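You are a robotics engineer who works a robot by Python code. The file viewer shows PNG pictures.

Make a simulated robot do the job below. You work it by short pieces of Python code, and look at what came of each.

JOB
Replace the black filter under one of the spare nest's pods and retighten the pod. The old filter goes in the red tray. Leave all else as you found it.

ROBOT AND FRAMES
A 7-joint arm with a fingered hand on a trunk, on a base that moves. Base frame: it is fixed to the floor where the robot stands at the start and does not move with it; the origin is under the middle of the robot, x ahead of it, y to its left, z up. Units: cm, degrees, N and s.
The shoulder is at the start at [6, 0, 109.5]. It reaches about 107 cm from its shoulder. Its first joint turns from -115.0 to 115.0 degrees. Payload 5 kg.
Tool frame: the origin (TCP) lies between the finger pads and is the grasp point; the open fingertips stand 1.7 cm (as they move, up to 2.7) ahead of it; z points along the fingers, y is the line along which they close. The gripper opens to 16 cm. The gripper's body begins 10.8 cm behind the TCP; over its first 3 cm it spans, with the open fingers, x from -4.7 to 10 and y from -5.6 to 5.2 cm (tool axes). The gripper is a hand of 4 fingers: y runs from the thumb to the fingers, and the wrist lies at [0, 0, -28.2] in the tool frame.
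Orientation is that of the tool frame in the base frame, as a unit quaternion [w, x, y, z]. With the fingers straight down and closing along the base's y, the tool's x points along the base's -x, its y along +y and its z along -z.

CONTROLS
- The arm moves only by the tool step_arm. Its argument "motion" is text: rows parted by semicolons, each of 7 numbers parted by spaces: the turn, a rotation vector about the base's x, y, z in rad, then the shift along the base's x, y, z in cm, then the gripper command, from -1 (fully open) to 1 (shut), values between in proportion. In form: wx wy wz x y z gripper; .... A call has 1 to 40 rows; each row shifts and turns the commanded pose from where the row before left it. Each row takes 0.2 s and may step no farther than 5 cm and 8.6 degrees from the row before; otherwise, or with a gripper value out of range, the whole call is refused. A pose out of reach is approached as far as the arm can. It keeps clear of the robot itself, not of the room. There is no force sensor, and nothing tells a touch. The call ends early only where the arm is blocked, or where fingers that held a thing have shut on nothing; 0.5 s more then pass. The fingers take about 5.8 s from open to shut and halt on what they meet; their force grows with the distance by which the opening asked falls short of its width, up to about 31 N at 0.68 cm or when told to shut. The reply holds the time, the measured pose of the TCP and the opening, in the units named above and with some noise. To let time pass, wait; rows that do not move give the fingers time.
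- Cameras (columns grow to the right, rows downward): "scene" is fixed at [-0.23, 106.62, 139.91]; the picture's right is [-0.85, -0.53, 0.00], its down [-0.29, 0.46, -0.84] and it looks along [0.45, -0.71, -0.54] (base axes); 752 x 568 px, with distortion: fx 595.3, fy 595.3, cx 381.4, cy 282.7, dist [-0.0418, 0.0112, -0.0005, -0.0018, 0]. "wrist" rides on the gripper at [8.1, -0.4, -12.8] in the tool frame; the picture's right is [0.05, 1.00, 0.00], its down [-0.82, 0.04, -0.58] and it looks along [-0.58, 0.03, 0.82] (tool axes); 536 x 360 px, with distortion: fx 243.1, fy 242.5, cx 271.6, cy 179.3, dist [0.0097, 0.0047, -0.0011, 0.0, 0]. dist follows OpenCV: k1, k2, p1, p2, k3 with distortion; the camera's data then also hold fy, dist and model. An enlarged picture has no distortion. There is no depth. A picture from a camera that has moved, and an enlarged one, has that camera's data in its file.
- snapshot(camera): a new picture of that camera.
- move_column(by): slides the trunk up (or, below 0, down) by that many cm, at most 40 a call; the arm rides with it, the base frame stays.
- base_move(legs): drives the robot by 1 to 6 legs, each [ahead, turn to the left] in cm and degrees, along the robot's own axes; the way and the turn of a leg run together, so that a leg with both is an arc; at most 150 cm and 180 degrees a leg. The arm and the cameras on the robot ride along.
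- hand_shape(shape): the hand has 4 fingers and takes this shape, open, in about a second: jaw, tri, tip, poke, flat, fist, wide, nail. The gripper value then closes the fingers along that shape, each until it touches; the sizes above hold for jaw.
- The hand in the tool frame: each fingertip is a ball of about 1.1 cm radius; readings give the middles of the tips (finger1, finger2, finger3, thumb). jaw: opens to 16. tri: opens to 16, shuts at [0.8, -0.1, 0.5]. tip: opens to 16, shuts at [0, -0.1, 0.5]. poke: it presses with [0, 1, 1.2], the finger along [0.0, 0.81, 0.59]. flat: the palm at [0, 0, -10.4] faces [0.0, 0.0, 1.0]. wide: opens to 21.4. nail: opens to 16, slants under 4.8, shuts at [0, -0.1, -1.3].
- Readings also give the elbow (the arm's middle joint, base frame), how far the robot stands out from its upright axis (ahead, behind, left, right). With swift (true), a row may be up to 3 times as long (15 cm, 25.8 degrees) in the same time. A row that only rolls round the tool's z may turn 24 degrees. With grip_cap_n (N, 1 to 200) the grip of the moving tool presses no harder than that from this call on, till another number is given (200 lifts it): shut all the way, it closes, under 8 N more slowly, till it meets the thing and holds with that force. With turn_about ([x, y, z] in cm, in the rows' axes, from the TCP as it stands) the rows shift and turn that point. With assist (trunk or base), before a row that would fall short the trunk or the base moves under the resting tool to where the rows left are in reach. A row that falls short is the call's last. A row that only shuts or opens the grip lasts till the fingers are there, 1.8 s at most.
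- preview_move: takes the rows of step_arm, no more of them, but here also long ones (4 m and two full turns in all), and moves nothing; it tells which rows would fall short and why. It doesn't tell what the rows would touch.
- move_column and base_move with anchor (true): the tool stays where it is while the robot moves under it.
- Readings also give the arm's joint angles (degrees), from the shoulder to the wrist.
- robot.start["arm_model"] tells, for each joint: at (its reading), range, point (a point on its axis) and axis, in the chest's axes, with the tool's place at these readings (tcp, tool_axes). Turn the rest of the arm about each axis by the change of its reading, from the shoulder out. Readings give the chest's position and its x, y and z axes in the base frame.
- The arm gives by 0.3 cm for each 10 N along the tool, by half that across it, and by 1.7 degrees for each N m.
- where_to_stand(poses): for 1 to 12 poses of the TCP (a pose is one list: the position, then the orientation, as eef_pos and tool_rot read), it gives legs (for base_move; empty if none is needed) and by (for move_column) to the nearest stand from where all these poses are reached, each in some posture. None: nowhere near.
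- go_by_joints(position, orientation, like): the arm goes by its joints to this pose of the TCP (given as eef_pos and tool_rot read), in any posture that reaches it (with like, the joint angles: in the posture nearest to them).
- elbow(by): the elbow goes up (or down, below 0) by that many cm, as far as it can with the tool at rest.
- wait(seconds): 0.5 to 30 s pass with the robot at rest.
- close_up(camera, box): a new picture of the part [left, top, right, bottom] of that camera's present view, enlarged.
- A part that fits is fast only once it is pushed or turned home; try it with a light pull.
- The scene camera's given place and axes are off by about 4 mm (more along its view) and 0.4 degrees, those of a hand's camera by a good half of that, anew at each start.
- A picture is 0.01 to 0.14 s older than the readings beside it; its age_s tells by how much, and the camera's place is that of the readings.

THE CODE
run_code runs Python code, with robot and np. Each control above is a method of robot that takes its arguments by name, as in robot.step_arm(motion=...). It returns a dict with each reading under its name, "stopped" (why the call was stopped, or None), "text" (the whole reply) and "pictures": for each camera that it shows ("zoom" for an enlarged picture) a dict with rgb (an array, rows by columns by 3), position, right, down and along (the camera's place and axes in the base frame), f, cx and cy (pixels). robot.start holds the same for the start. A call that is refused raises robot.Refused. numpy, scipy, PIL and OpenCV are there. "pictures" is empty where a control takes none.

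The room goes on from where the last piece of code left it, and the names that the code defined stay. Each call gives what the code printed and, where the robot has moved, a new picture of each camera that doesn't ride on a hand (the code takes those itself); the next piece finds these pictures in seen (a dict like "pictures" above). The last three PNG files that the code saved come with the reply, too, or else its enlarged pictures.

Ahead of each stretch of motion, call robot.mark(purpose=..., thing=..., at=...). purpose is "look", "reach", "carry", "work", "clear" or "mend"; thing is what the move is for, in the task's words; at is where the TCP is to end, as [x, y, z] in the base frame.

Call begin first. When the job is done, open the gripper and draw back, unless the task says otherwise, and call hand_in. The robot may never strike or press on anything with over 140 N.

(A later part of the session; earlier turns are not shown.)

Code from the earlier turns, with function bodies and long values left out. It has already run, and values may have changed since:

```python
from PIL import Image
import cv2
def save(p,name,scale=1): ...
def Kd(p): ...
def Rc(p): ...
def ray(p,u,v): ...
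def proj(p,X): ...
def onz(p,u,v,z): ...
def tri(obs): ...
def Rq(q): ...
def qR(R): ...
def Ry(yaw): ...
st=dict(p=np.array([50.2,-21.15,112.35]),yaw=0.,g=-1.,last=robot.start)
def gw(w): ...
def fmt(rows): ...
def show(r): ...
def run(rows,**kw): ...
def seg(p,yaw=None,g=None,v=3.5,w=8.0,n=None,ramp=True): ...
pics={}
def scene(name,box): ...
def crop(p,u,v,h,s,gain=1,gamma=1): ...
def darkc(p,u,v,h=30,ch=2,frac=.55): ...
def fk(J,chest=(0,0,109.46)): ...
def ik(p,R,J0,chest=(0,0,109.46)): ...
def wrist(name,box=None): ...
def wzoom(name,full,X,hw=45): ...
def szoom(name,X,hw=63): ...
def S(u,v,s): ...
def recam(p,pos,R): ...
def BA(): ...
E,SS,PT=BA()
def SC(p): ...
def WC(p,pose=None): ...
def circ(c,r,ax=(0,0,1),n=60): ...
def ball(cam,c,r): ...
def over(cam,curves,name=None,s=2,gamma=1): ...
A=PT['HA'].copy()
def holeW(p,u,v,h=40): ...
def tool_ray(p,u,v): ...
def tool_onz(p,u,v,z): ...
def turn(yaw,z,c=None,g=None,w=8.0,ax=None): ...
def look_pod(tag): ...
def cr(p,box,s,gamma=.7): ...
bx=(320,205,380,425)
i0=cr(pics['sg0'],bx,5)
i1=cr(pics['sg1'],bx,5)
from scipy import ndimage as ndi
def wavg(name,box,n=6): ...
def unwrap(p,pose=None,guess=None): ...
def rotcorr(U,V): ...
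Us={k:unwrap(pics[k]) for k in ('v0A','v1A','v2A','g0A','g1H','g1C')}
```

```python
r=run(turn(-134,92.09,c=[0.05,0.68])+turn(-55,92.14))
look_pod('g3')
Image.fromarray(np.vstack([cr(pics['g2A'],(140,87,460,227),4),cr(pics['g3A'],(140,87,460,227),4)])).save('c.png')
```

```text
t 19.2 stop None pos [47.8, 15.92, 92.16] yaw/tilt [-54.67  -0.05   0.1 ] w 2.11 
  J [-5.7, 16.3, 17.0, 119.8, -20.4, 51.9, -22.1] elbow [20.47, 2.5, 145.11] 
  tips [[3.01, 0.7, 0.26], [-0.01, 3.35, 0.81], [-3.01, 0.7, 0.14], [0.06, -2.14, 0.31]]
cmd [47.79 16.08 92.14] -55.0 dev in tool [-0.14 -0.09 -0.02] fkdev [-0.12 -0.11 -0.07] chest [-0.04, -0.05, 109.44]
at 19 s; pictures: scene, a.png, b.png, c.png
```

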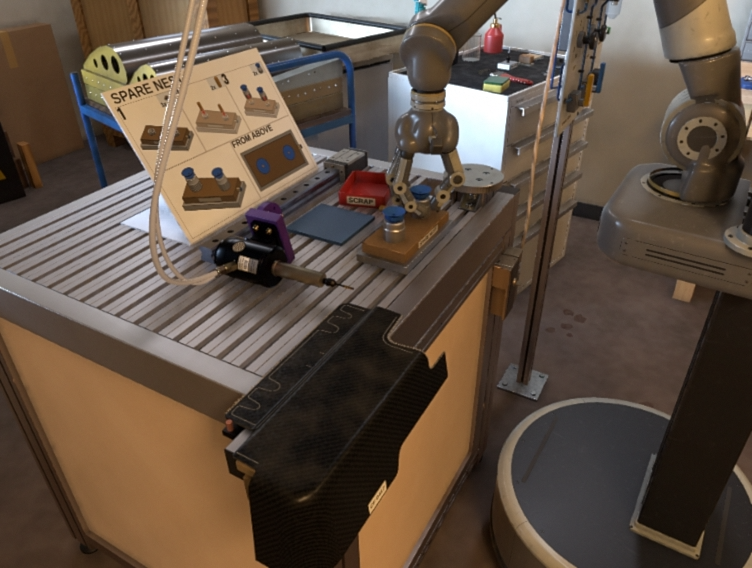

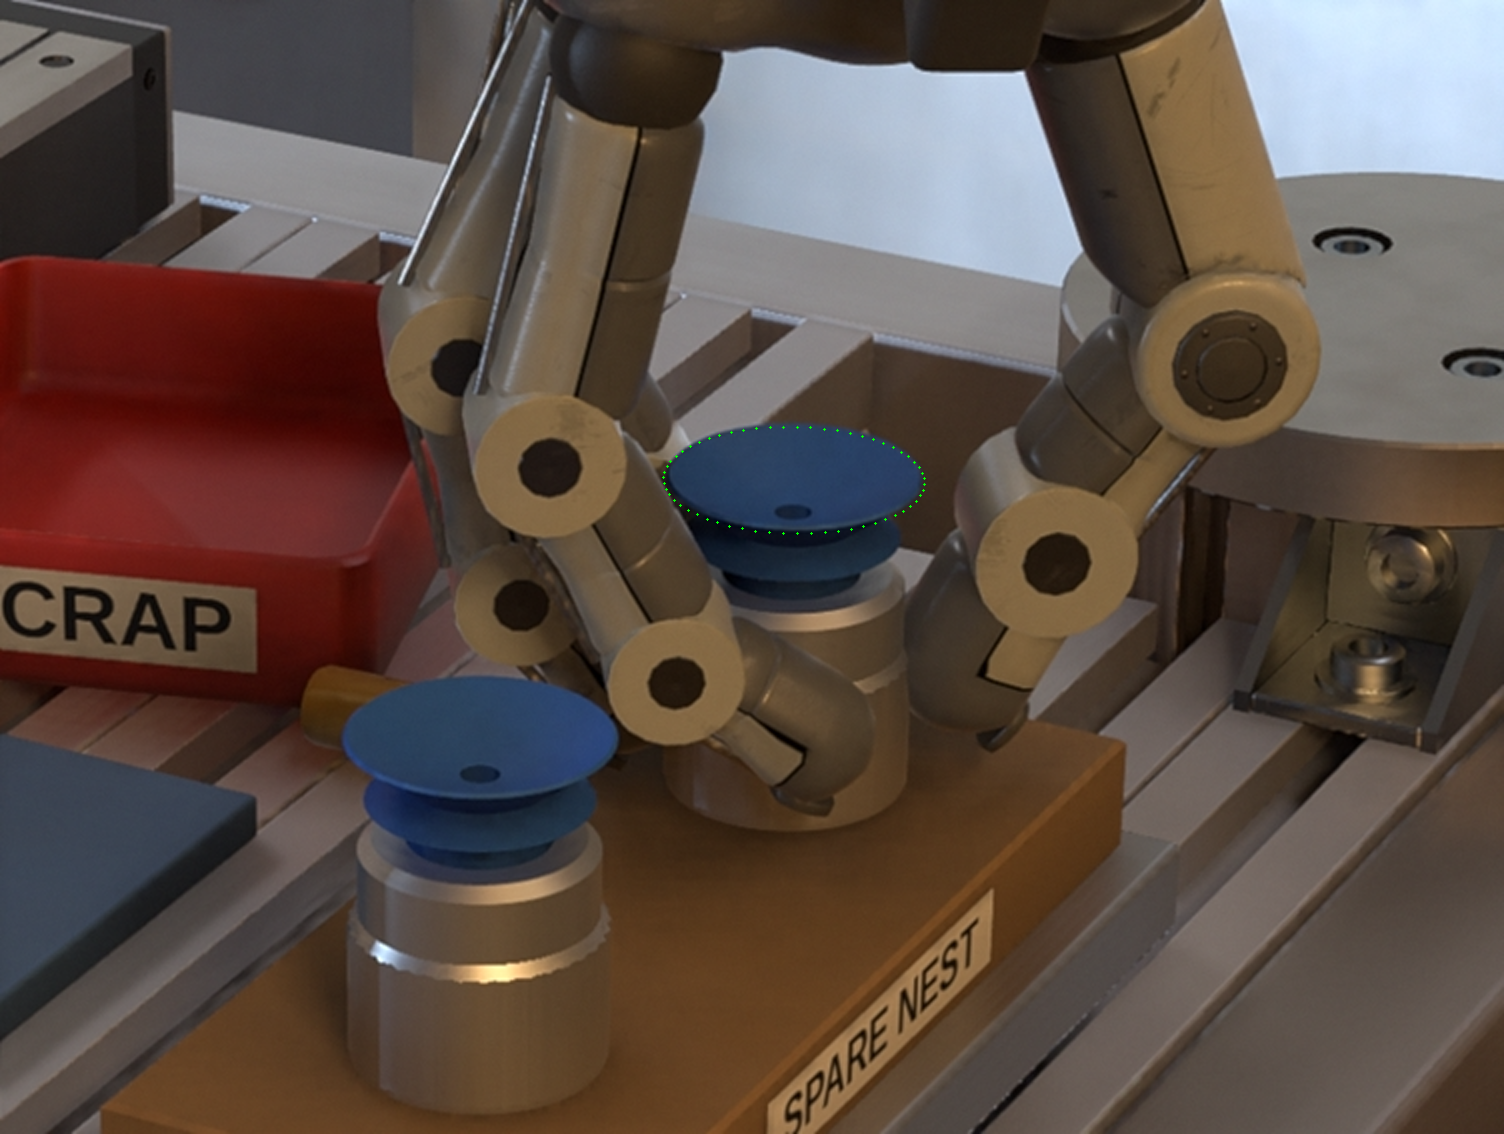

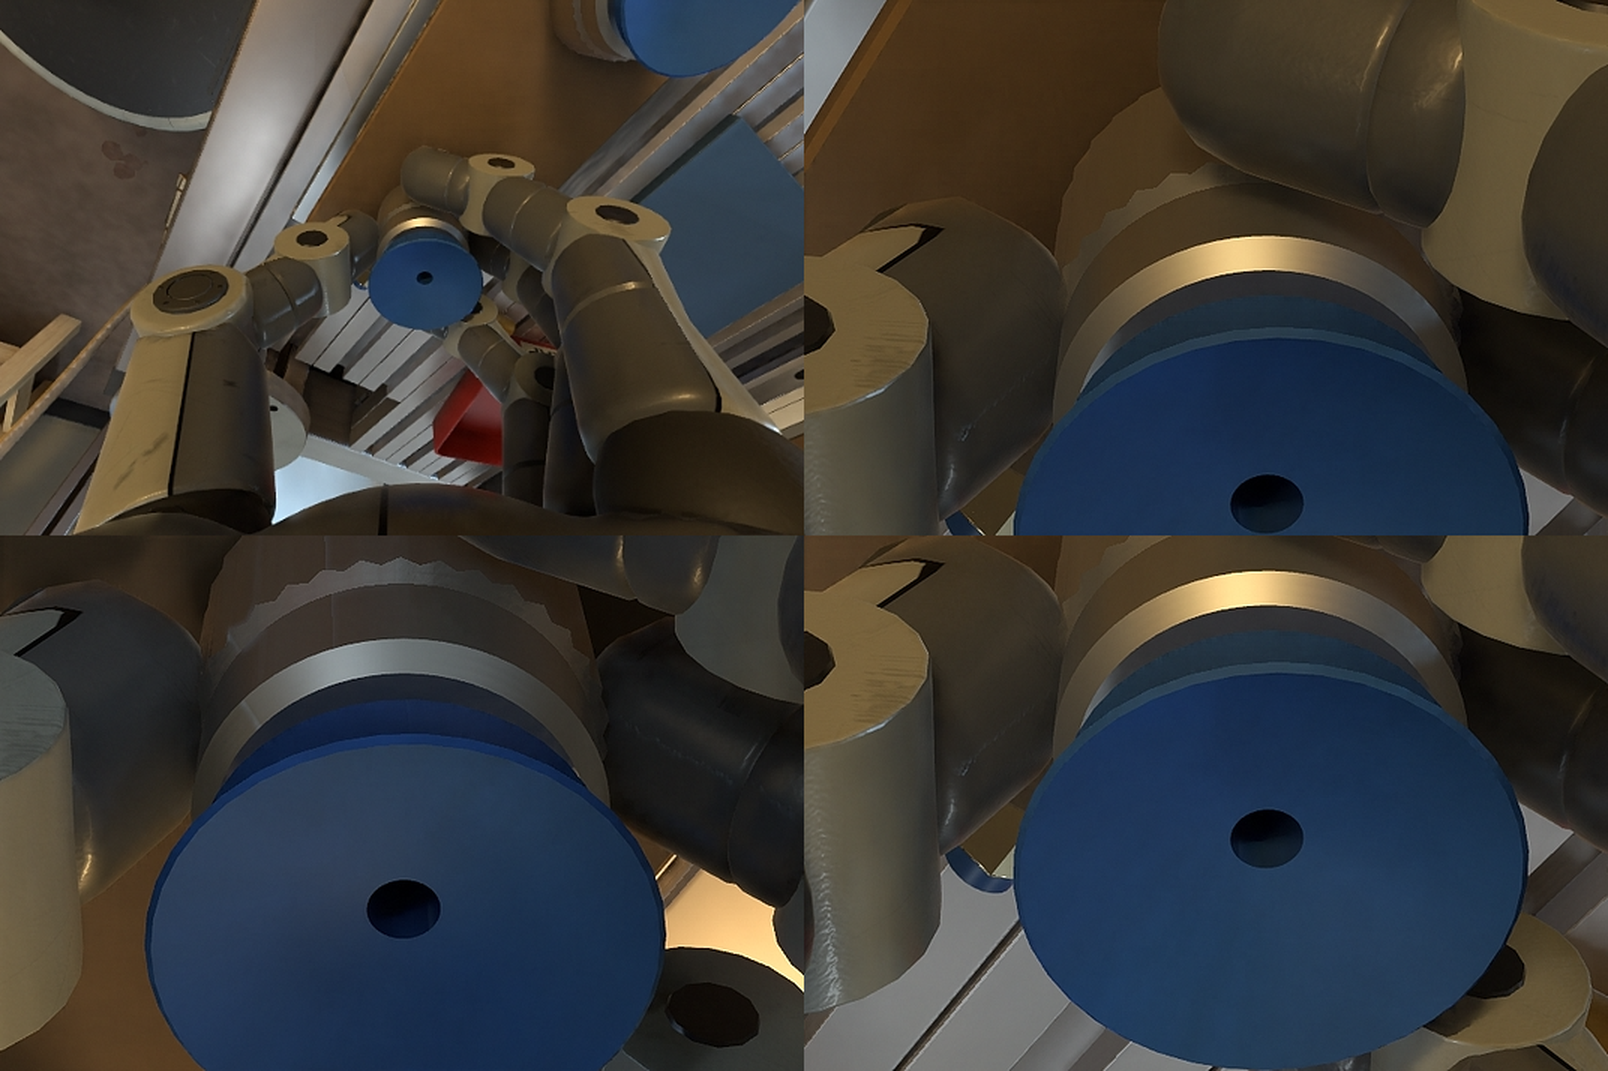

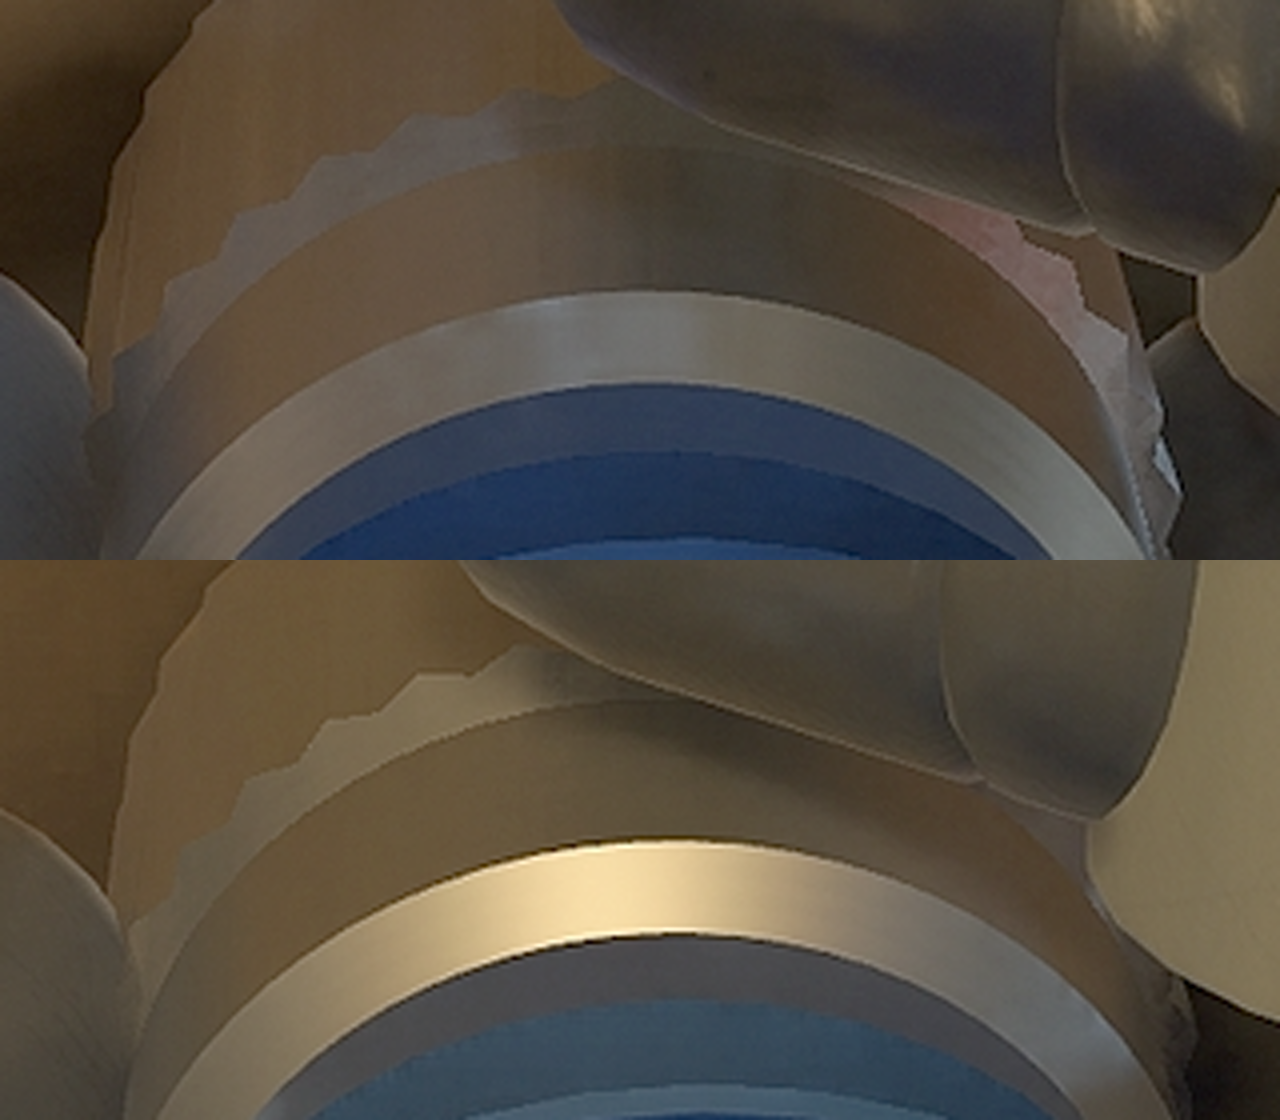

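```python
def rise(tag,ref='sg0'):
    T=np.asarray(pics[ref]['rgb']).astype(np.float32)[246:272,372:422]; I=np.asarray(pics[tag]['rgb']).astype(np.float32)[150:300,350:444]
    m=cv2.matchTemplate(cv2.resize(I,None,fx=8,fy=8,interpolation=cv2.INTER_CUBIC),cv2.resize(T,None,fx=8,fy=8,interpolation=cv2.INTER_CUBIC),cv2.TM_CCOEFF_NORMED)
    _,q,_,(x,y)=cv2.minMaxLoc(m); c=SC(pics[ref]); k=(proj(c,PT['HA']+[0,0,1])-proj(c,PT['HA']))[0,1]
    return round((y/8+150-246)/k,3),round((x/8+350-372)/32,3),round(q,2)
print(rise('sg3'))
r=run(turn(-39,92.15,c=[0.1,0.8])+turn(92,92.25,w=8.5))
look_pod('g4'); print(rise('sg4'))
```

```text
(np.float64(0.042), -0.004, 0.98)
t 23.2 stop None pos [49.11, 16.67, 92.23] yaw/tilt [92.43  0.32 -0.17] w 2.05 
  J [15.5, 22.7, 42.7, 116.7, -35.7, 56.6, -158.4] elbow [23.8, -2.17, 143.91] 
  tips [[3.01, 0.7, 0.26], [0.0, 3.38, 0.85], [-3.1, 0.62, 0.07], [0.0, -2.2, 0.51]]
cmd [49.11 16.64 92.25] 92.0 dev in tool [-0.03  0.    0.02] fkdev [-0.    0.04 -0.1 ] chest [-0.01, 0.01, 109.45]
(np.float64(0.153), -0.332, 0.72)
at 23 s; pictures: scene, a.png, b.png
```

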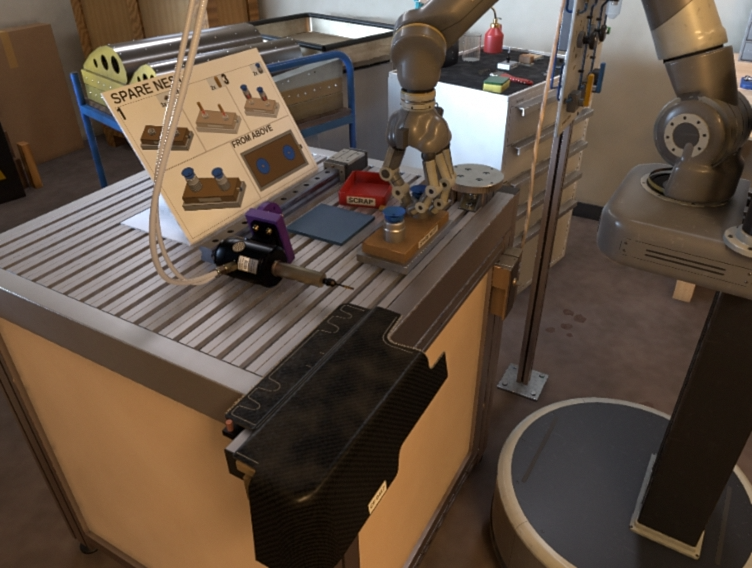

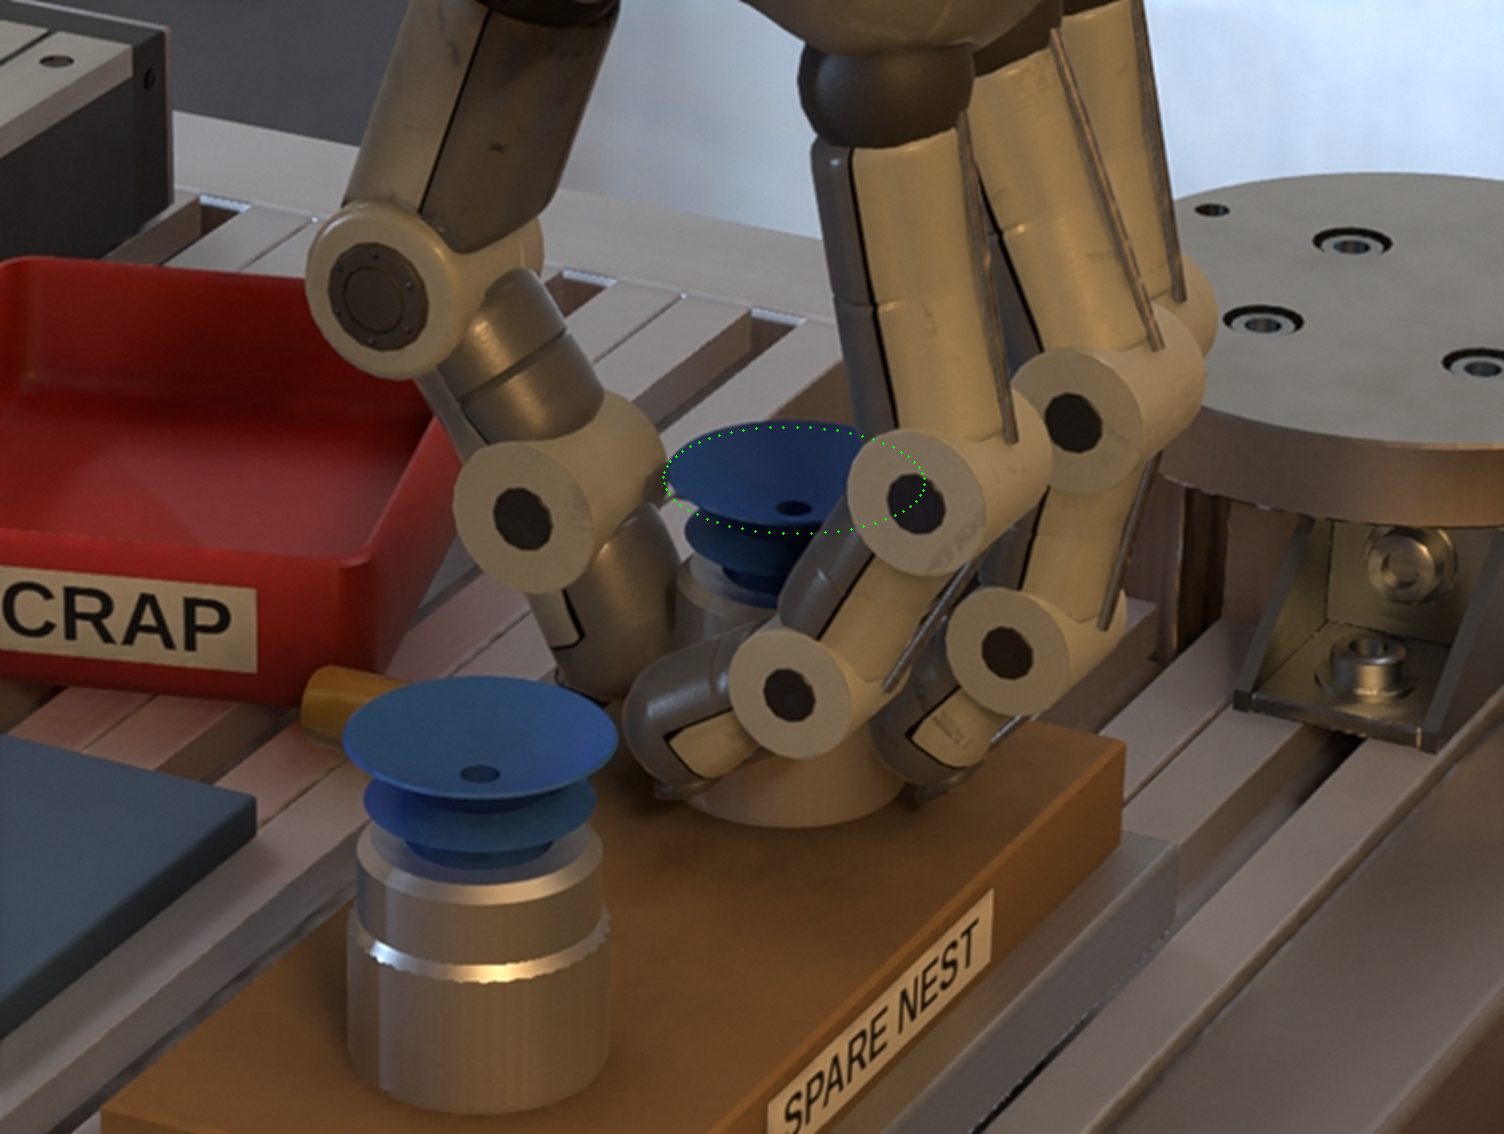

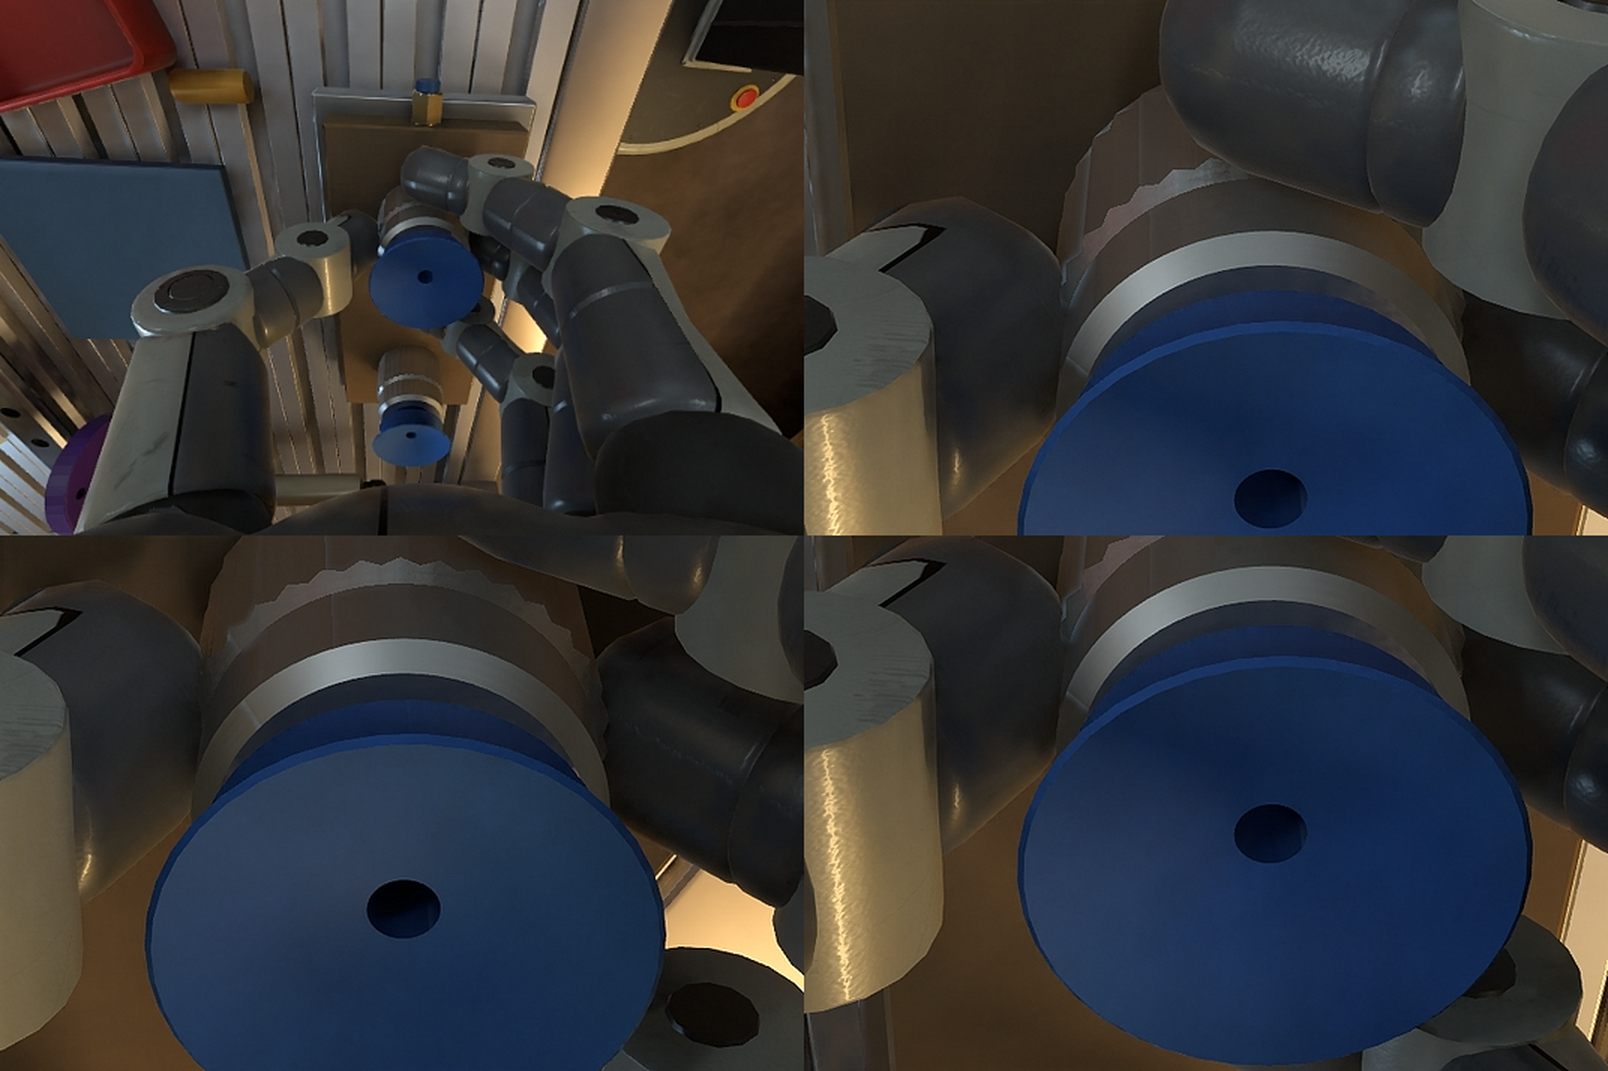

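```python
def rise(tag,ref='sg0'):
    o=[]
    for t in (ref,tag):
        im=np.asarray(pics[t]['rgb']).astype(np.float32)
        I=np.log(im[170:266,376:418,2]+5); I=cv2.resize(I,None,fx=8,fy=8,interpolation=cv2.INTER_CUBIC)
        yy,xx=np.mgrid[-48:49,-100:101]; T=-ndi.gaussian_filter((((xx/76.)**2+(yy/31.)**2)<1).astype(np.float32),5)
        m=cv2.matchTemplate(I,T,cv2.TM_CCOEFF_NORMED); _,q,_,(x,y)=cv2.minMaxLoc(m); o.append((x/8,y/8,q))
    c=SC(pics[ref]); k=(proj(c,PT['HA']+[0,0,1])-proj(c,PT['HA']))[0,1]
    return 'rise %.3f side %.3f q %.2f'%((o[1][1]-o[0][1])/k,(o[1][0]-o[0][0])/32,o[1][2])
print(rise('sg3'),rise('sg4'))
r=run(turn(104,92.58,w=6))
look_pod('g5'); print(rise('sg5'))
```

```text
rise 0.034 side -0.004 q 0.98 rise 0.106 side 0.008 q 0.96
t 23.9 stop None pos [49.0, 16.87, 92.33] yaw/tilt [103.65   0.34   0.12] w 1.95 
  J [17.6, 23.1, 45.2, 117.0, -36.7, 56.7, -168.9] elbow [23.65, -2.89, 143.74] 
  tips [[3.01, 0.7, 0.26], [0.0, 3.38, 0.85], [-3.1, 0.62, 0.07], [0.0, -2.2, 0.51]]
cmd [49.07 16.81 92.58] 104.0 dev in tool [-0.08  0.05  0.25] fkdev [0.05 0.15 0.18] chest [0.01, -0.0, 109.43]
rise 0.106 side 0.000 q 0.97
at 24 s; pictures: scene, a.png, b.png
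```

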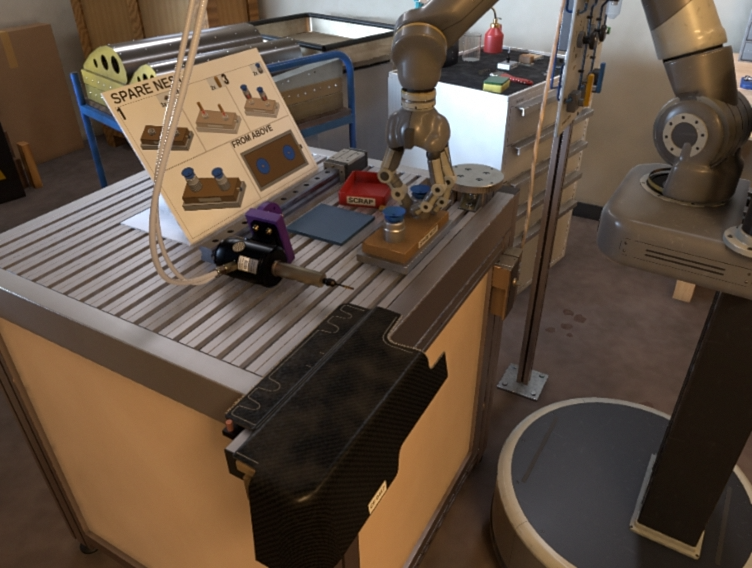

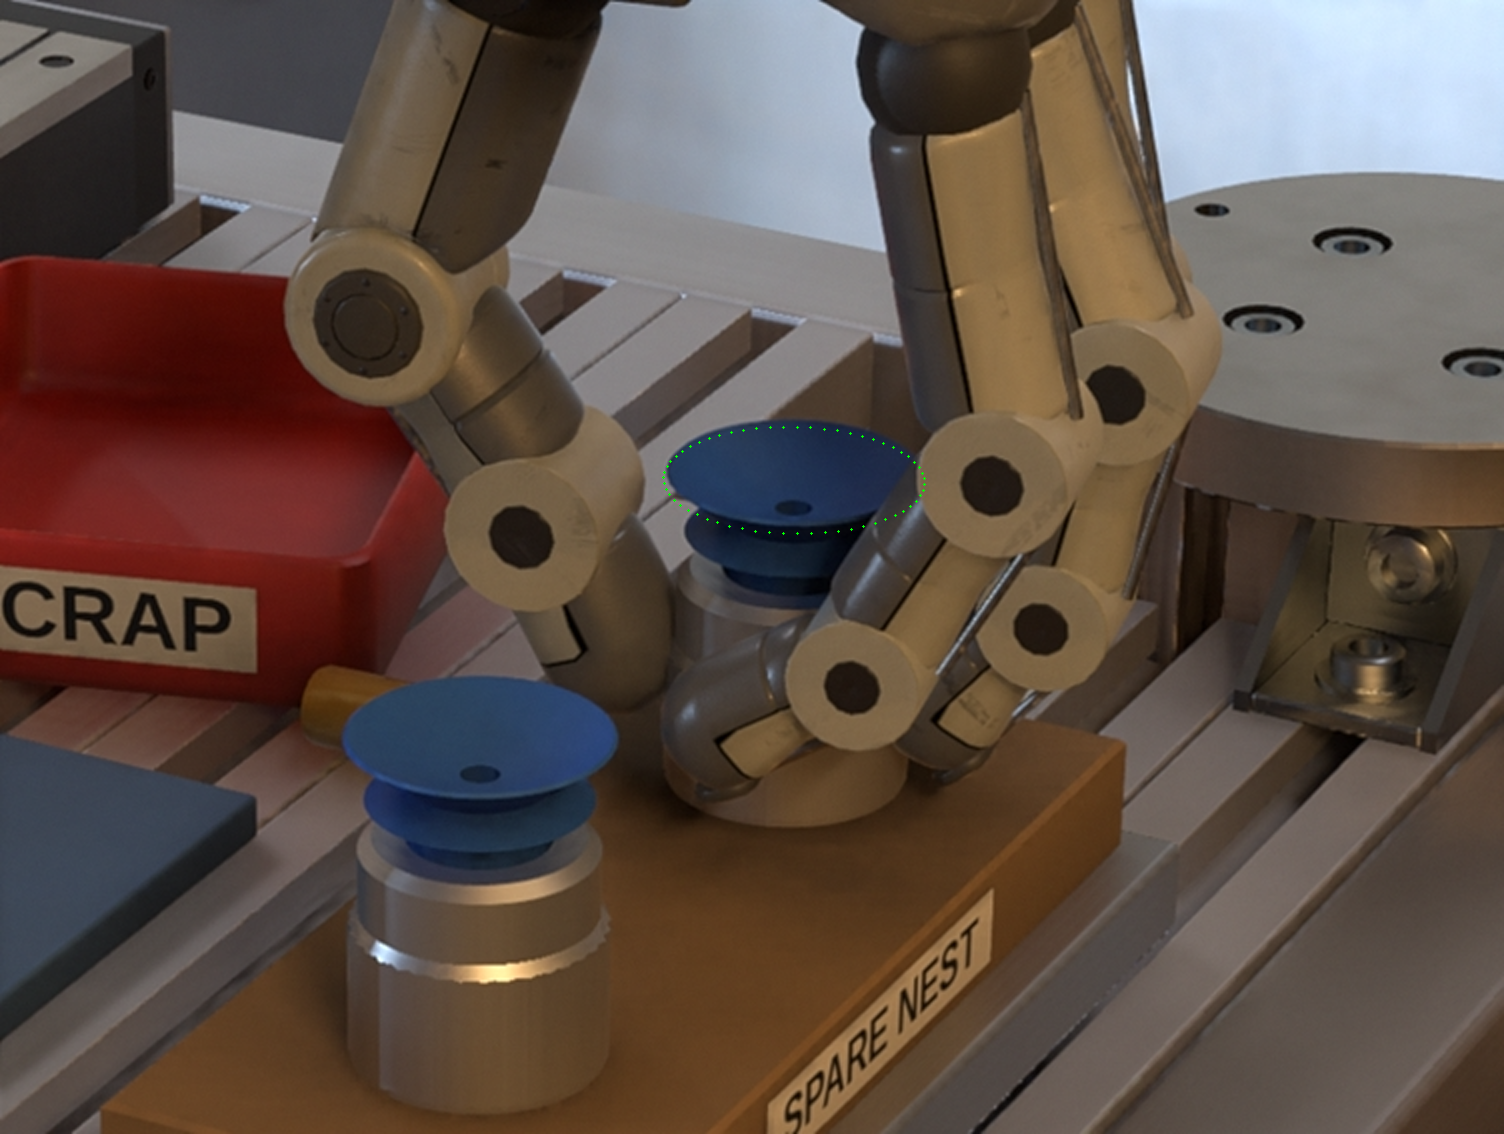

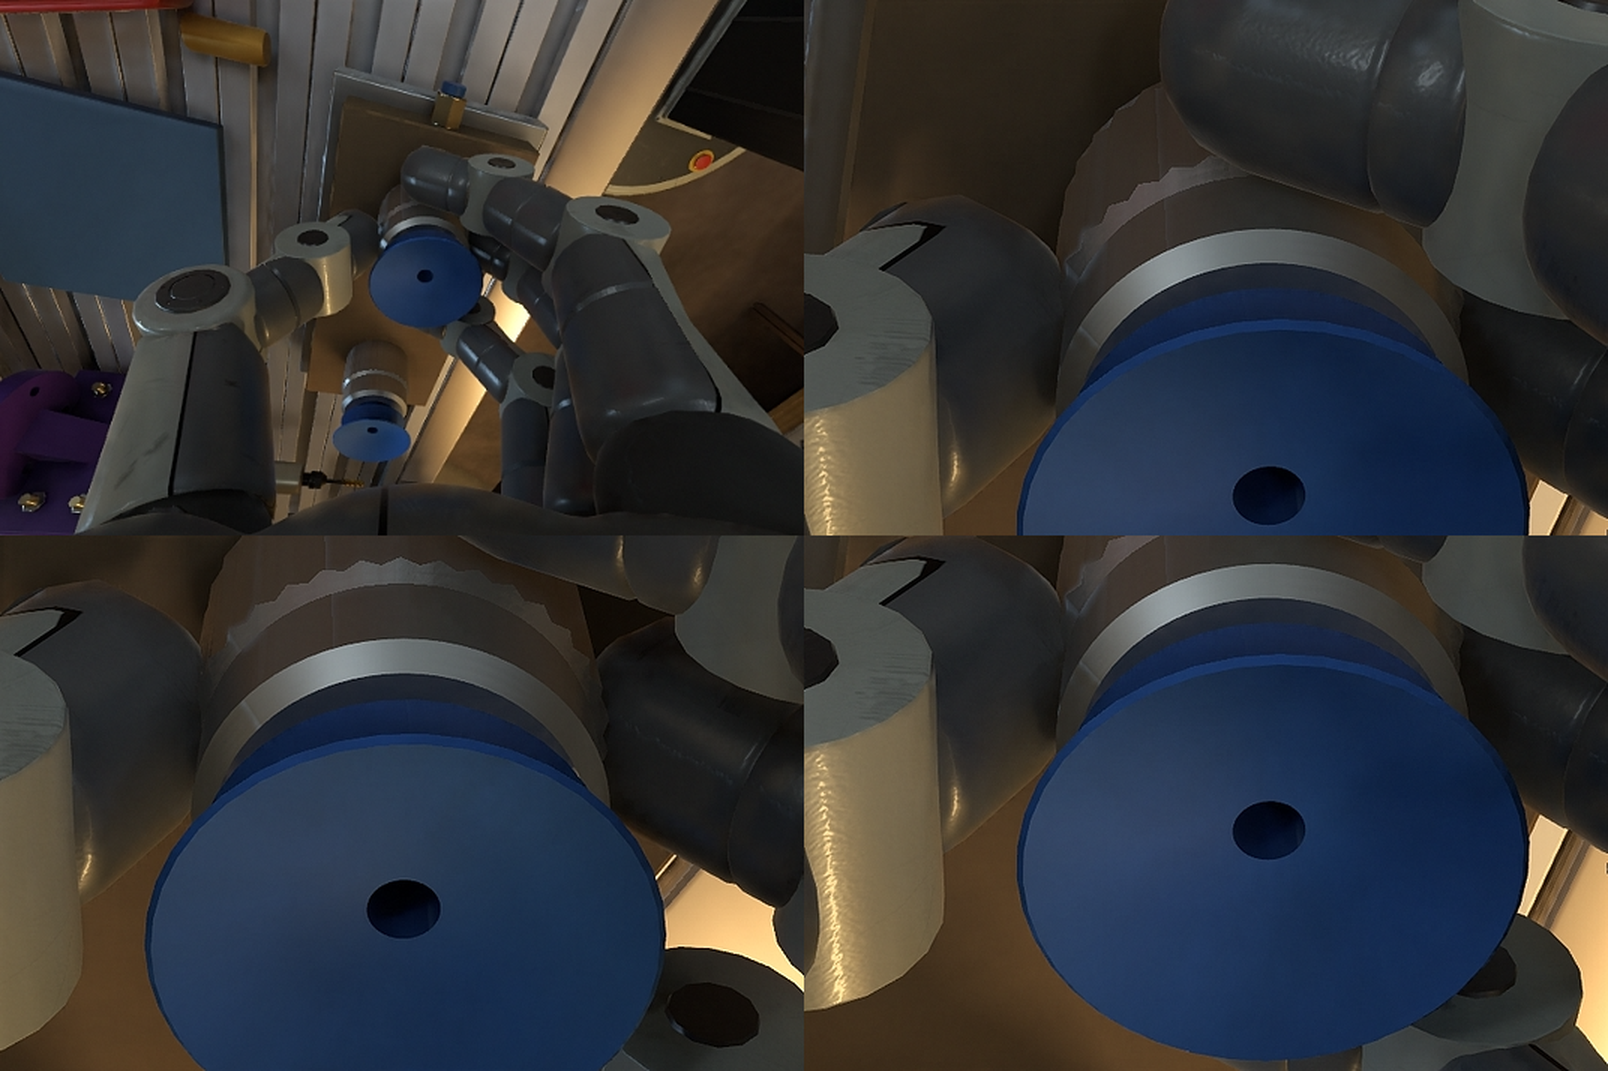

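```python
def shiftc(c,z,gs,ax=None):
    ax=A[:2] if ax is None else np.array(ax)
    c0=st['c'];c=np.array(c,float);z0=st['p'][2];rows=[];n=len(gs)
    for i,g in enumerate(gs,1):
        cc=c0+(c-c0)*i/n; rows+=seg(np.r_[ax,z0+(z-z0)*i/n]-Ry(st['yaw']).apply([*cc,0]),g=g,n=1)
    st['c']=c;return rows
def release(z,w=4.9,ax=None): return shiftc([0,0],z,[gw(3.0),gw(3.5),gw(4.0)],ax)+seg(st['p'],g=gw(w),n=1)
CP=[0.06,0.8]
def grip(z,ax=None): return seg(st['p'],g=gw(3.8),n=1)+shiftc(CP,z,[1,1,1,1,1],ax)
import copy
def attempt(fn,*alts,**kw):
    keep={k:copy.copy(v) for k,v in st.items()}
    for al in alts:
        try: return run(fn(al),**kw)
        except robot.Refused as e: print('refused',al,e); st.update({k:copy.copy(v) for k,v in keep.items()})
robot.mark(purpose='work',thing='pod (unscrew)',at=[48.32,16.52,92.5])
r=attempt(lambda w: release(92.12)+turn(-250,92.12,w=w),23.7)
look_pod('g6'); print(rise('sg6'))
```

```text
t 28.7 stop None pos [48.24, 16.57, 92.45] yaw/tilt [109.7   -0.04   0.25] w 4.95 
  J [-37.1, 17.1, -18.0, 118.4, -6.3, 53.0, 160.8] elbow [18.84, 8.08, 145.47] 
  tips [[2.98, 3.47, 0.59], [0.04, 3.5, 0.65], [-3.0, 3.55, 0.56], [0.0, -3.8, 0.38]]
cmd [48.32 16.52 92.12] -250.0 dev in tool [-0.08  0.06 -0.33] fkdev [ 0.02  0.02 -0.3 ] chest [-0.03, -0.01, 109.45]
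rise 0.102 side -0.004 q 0.98
at 29 s; pictures: scene, a.png, b.png
```

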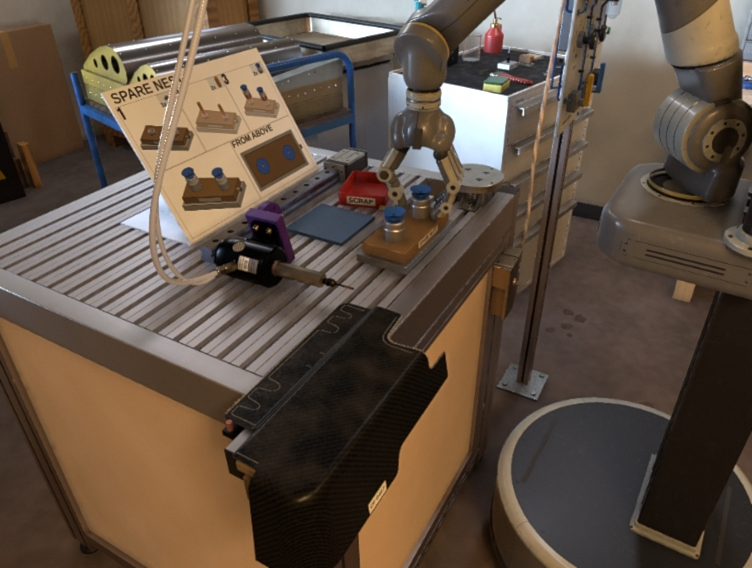

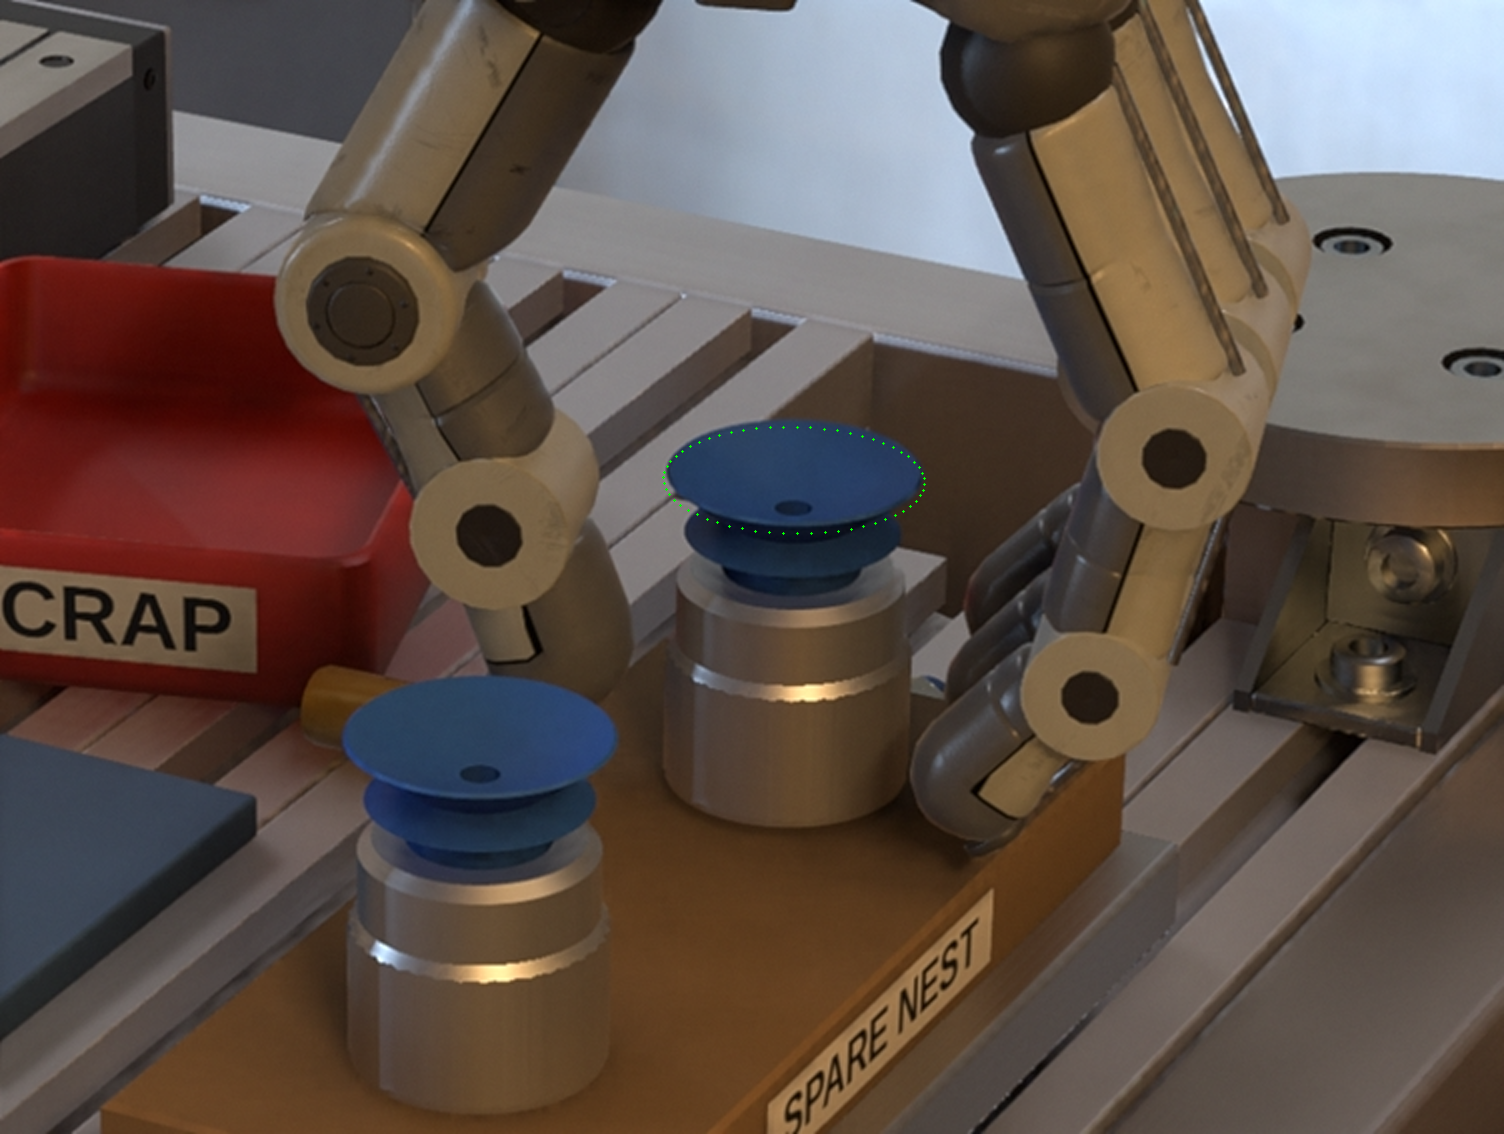

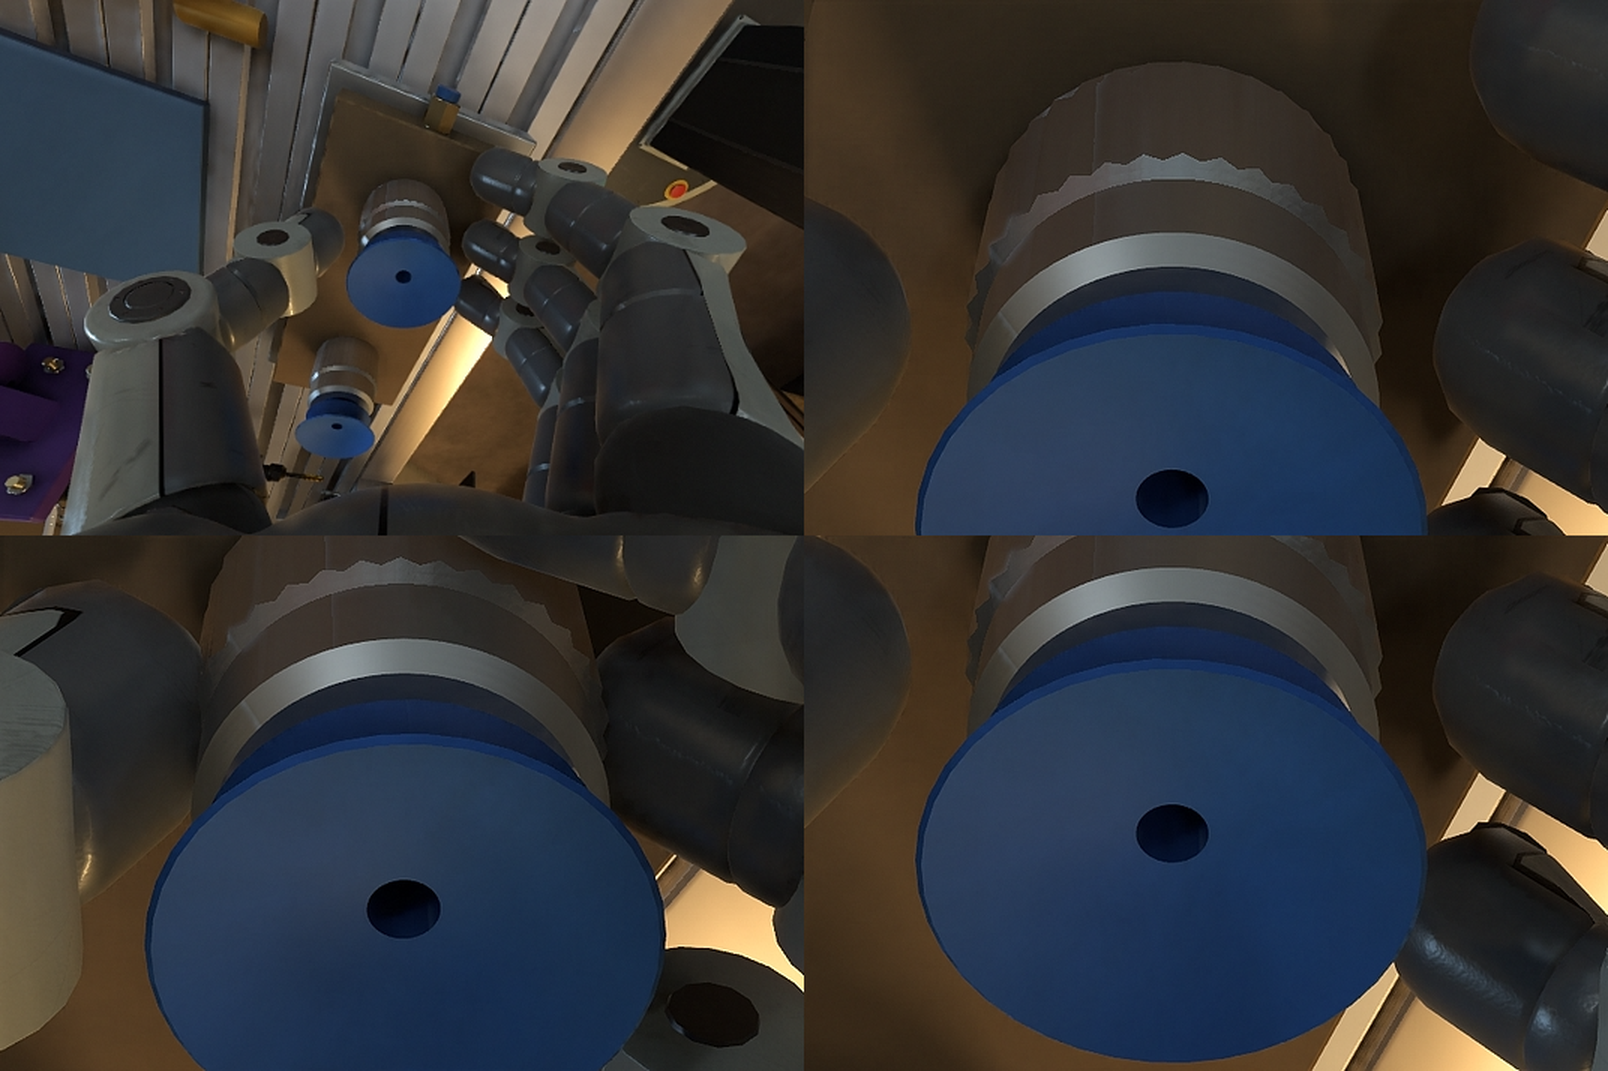

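```python
r=attempt(lambda w: seg(st['p']+[0,0,-0.1],g=gw(4.4),n=1)+grip(92.02)+turn(-70,92.15,w=w),15,8.5)
look_pod('g7'); print(rise('sg7'))
```

```text
refused 15 row 8 steps farther than a row can; nothing moved
t 35.1 stop None pos [47.36, 16.04, 92.38] yaw/tilt [-70.05   0.07  -0.09] w 1.47 
  J [-10.4, 15.6, 12.2, 120.1, -18.6, 52.3, -8.1] elbow [19.64, 3.48, 145.76] 
  tips [[2.99, -0.26, 0.31], [0.02, 3.6, 0.73], [-2.99, -0.85, 0.05], [-0.02, -1.9, 0.02]]
cmd [47.59 16.19 92.15] -70.0 dev in tool [-0.06 -0.26 -0.23] fkdev [-0.03 -0.32 -0.2 ] chest [-0.05, -0.05, 109.45]
rise 0.157 side -0.008 q 0.94
at 35 s; pictures: scene, a.png, b.png
```

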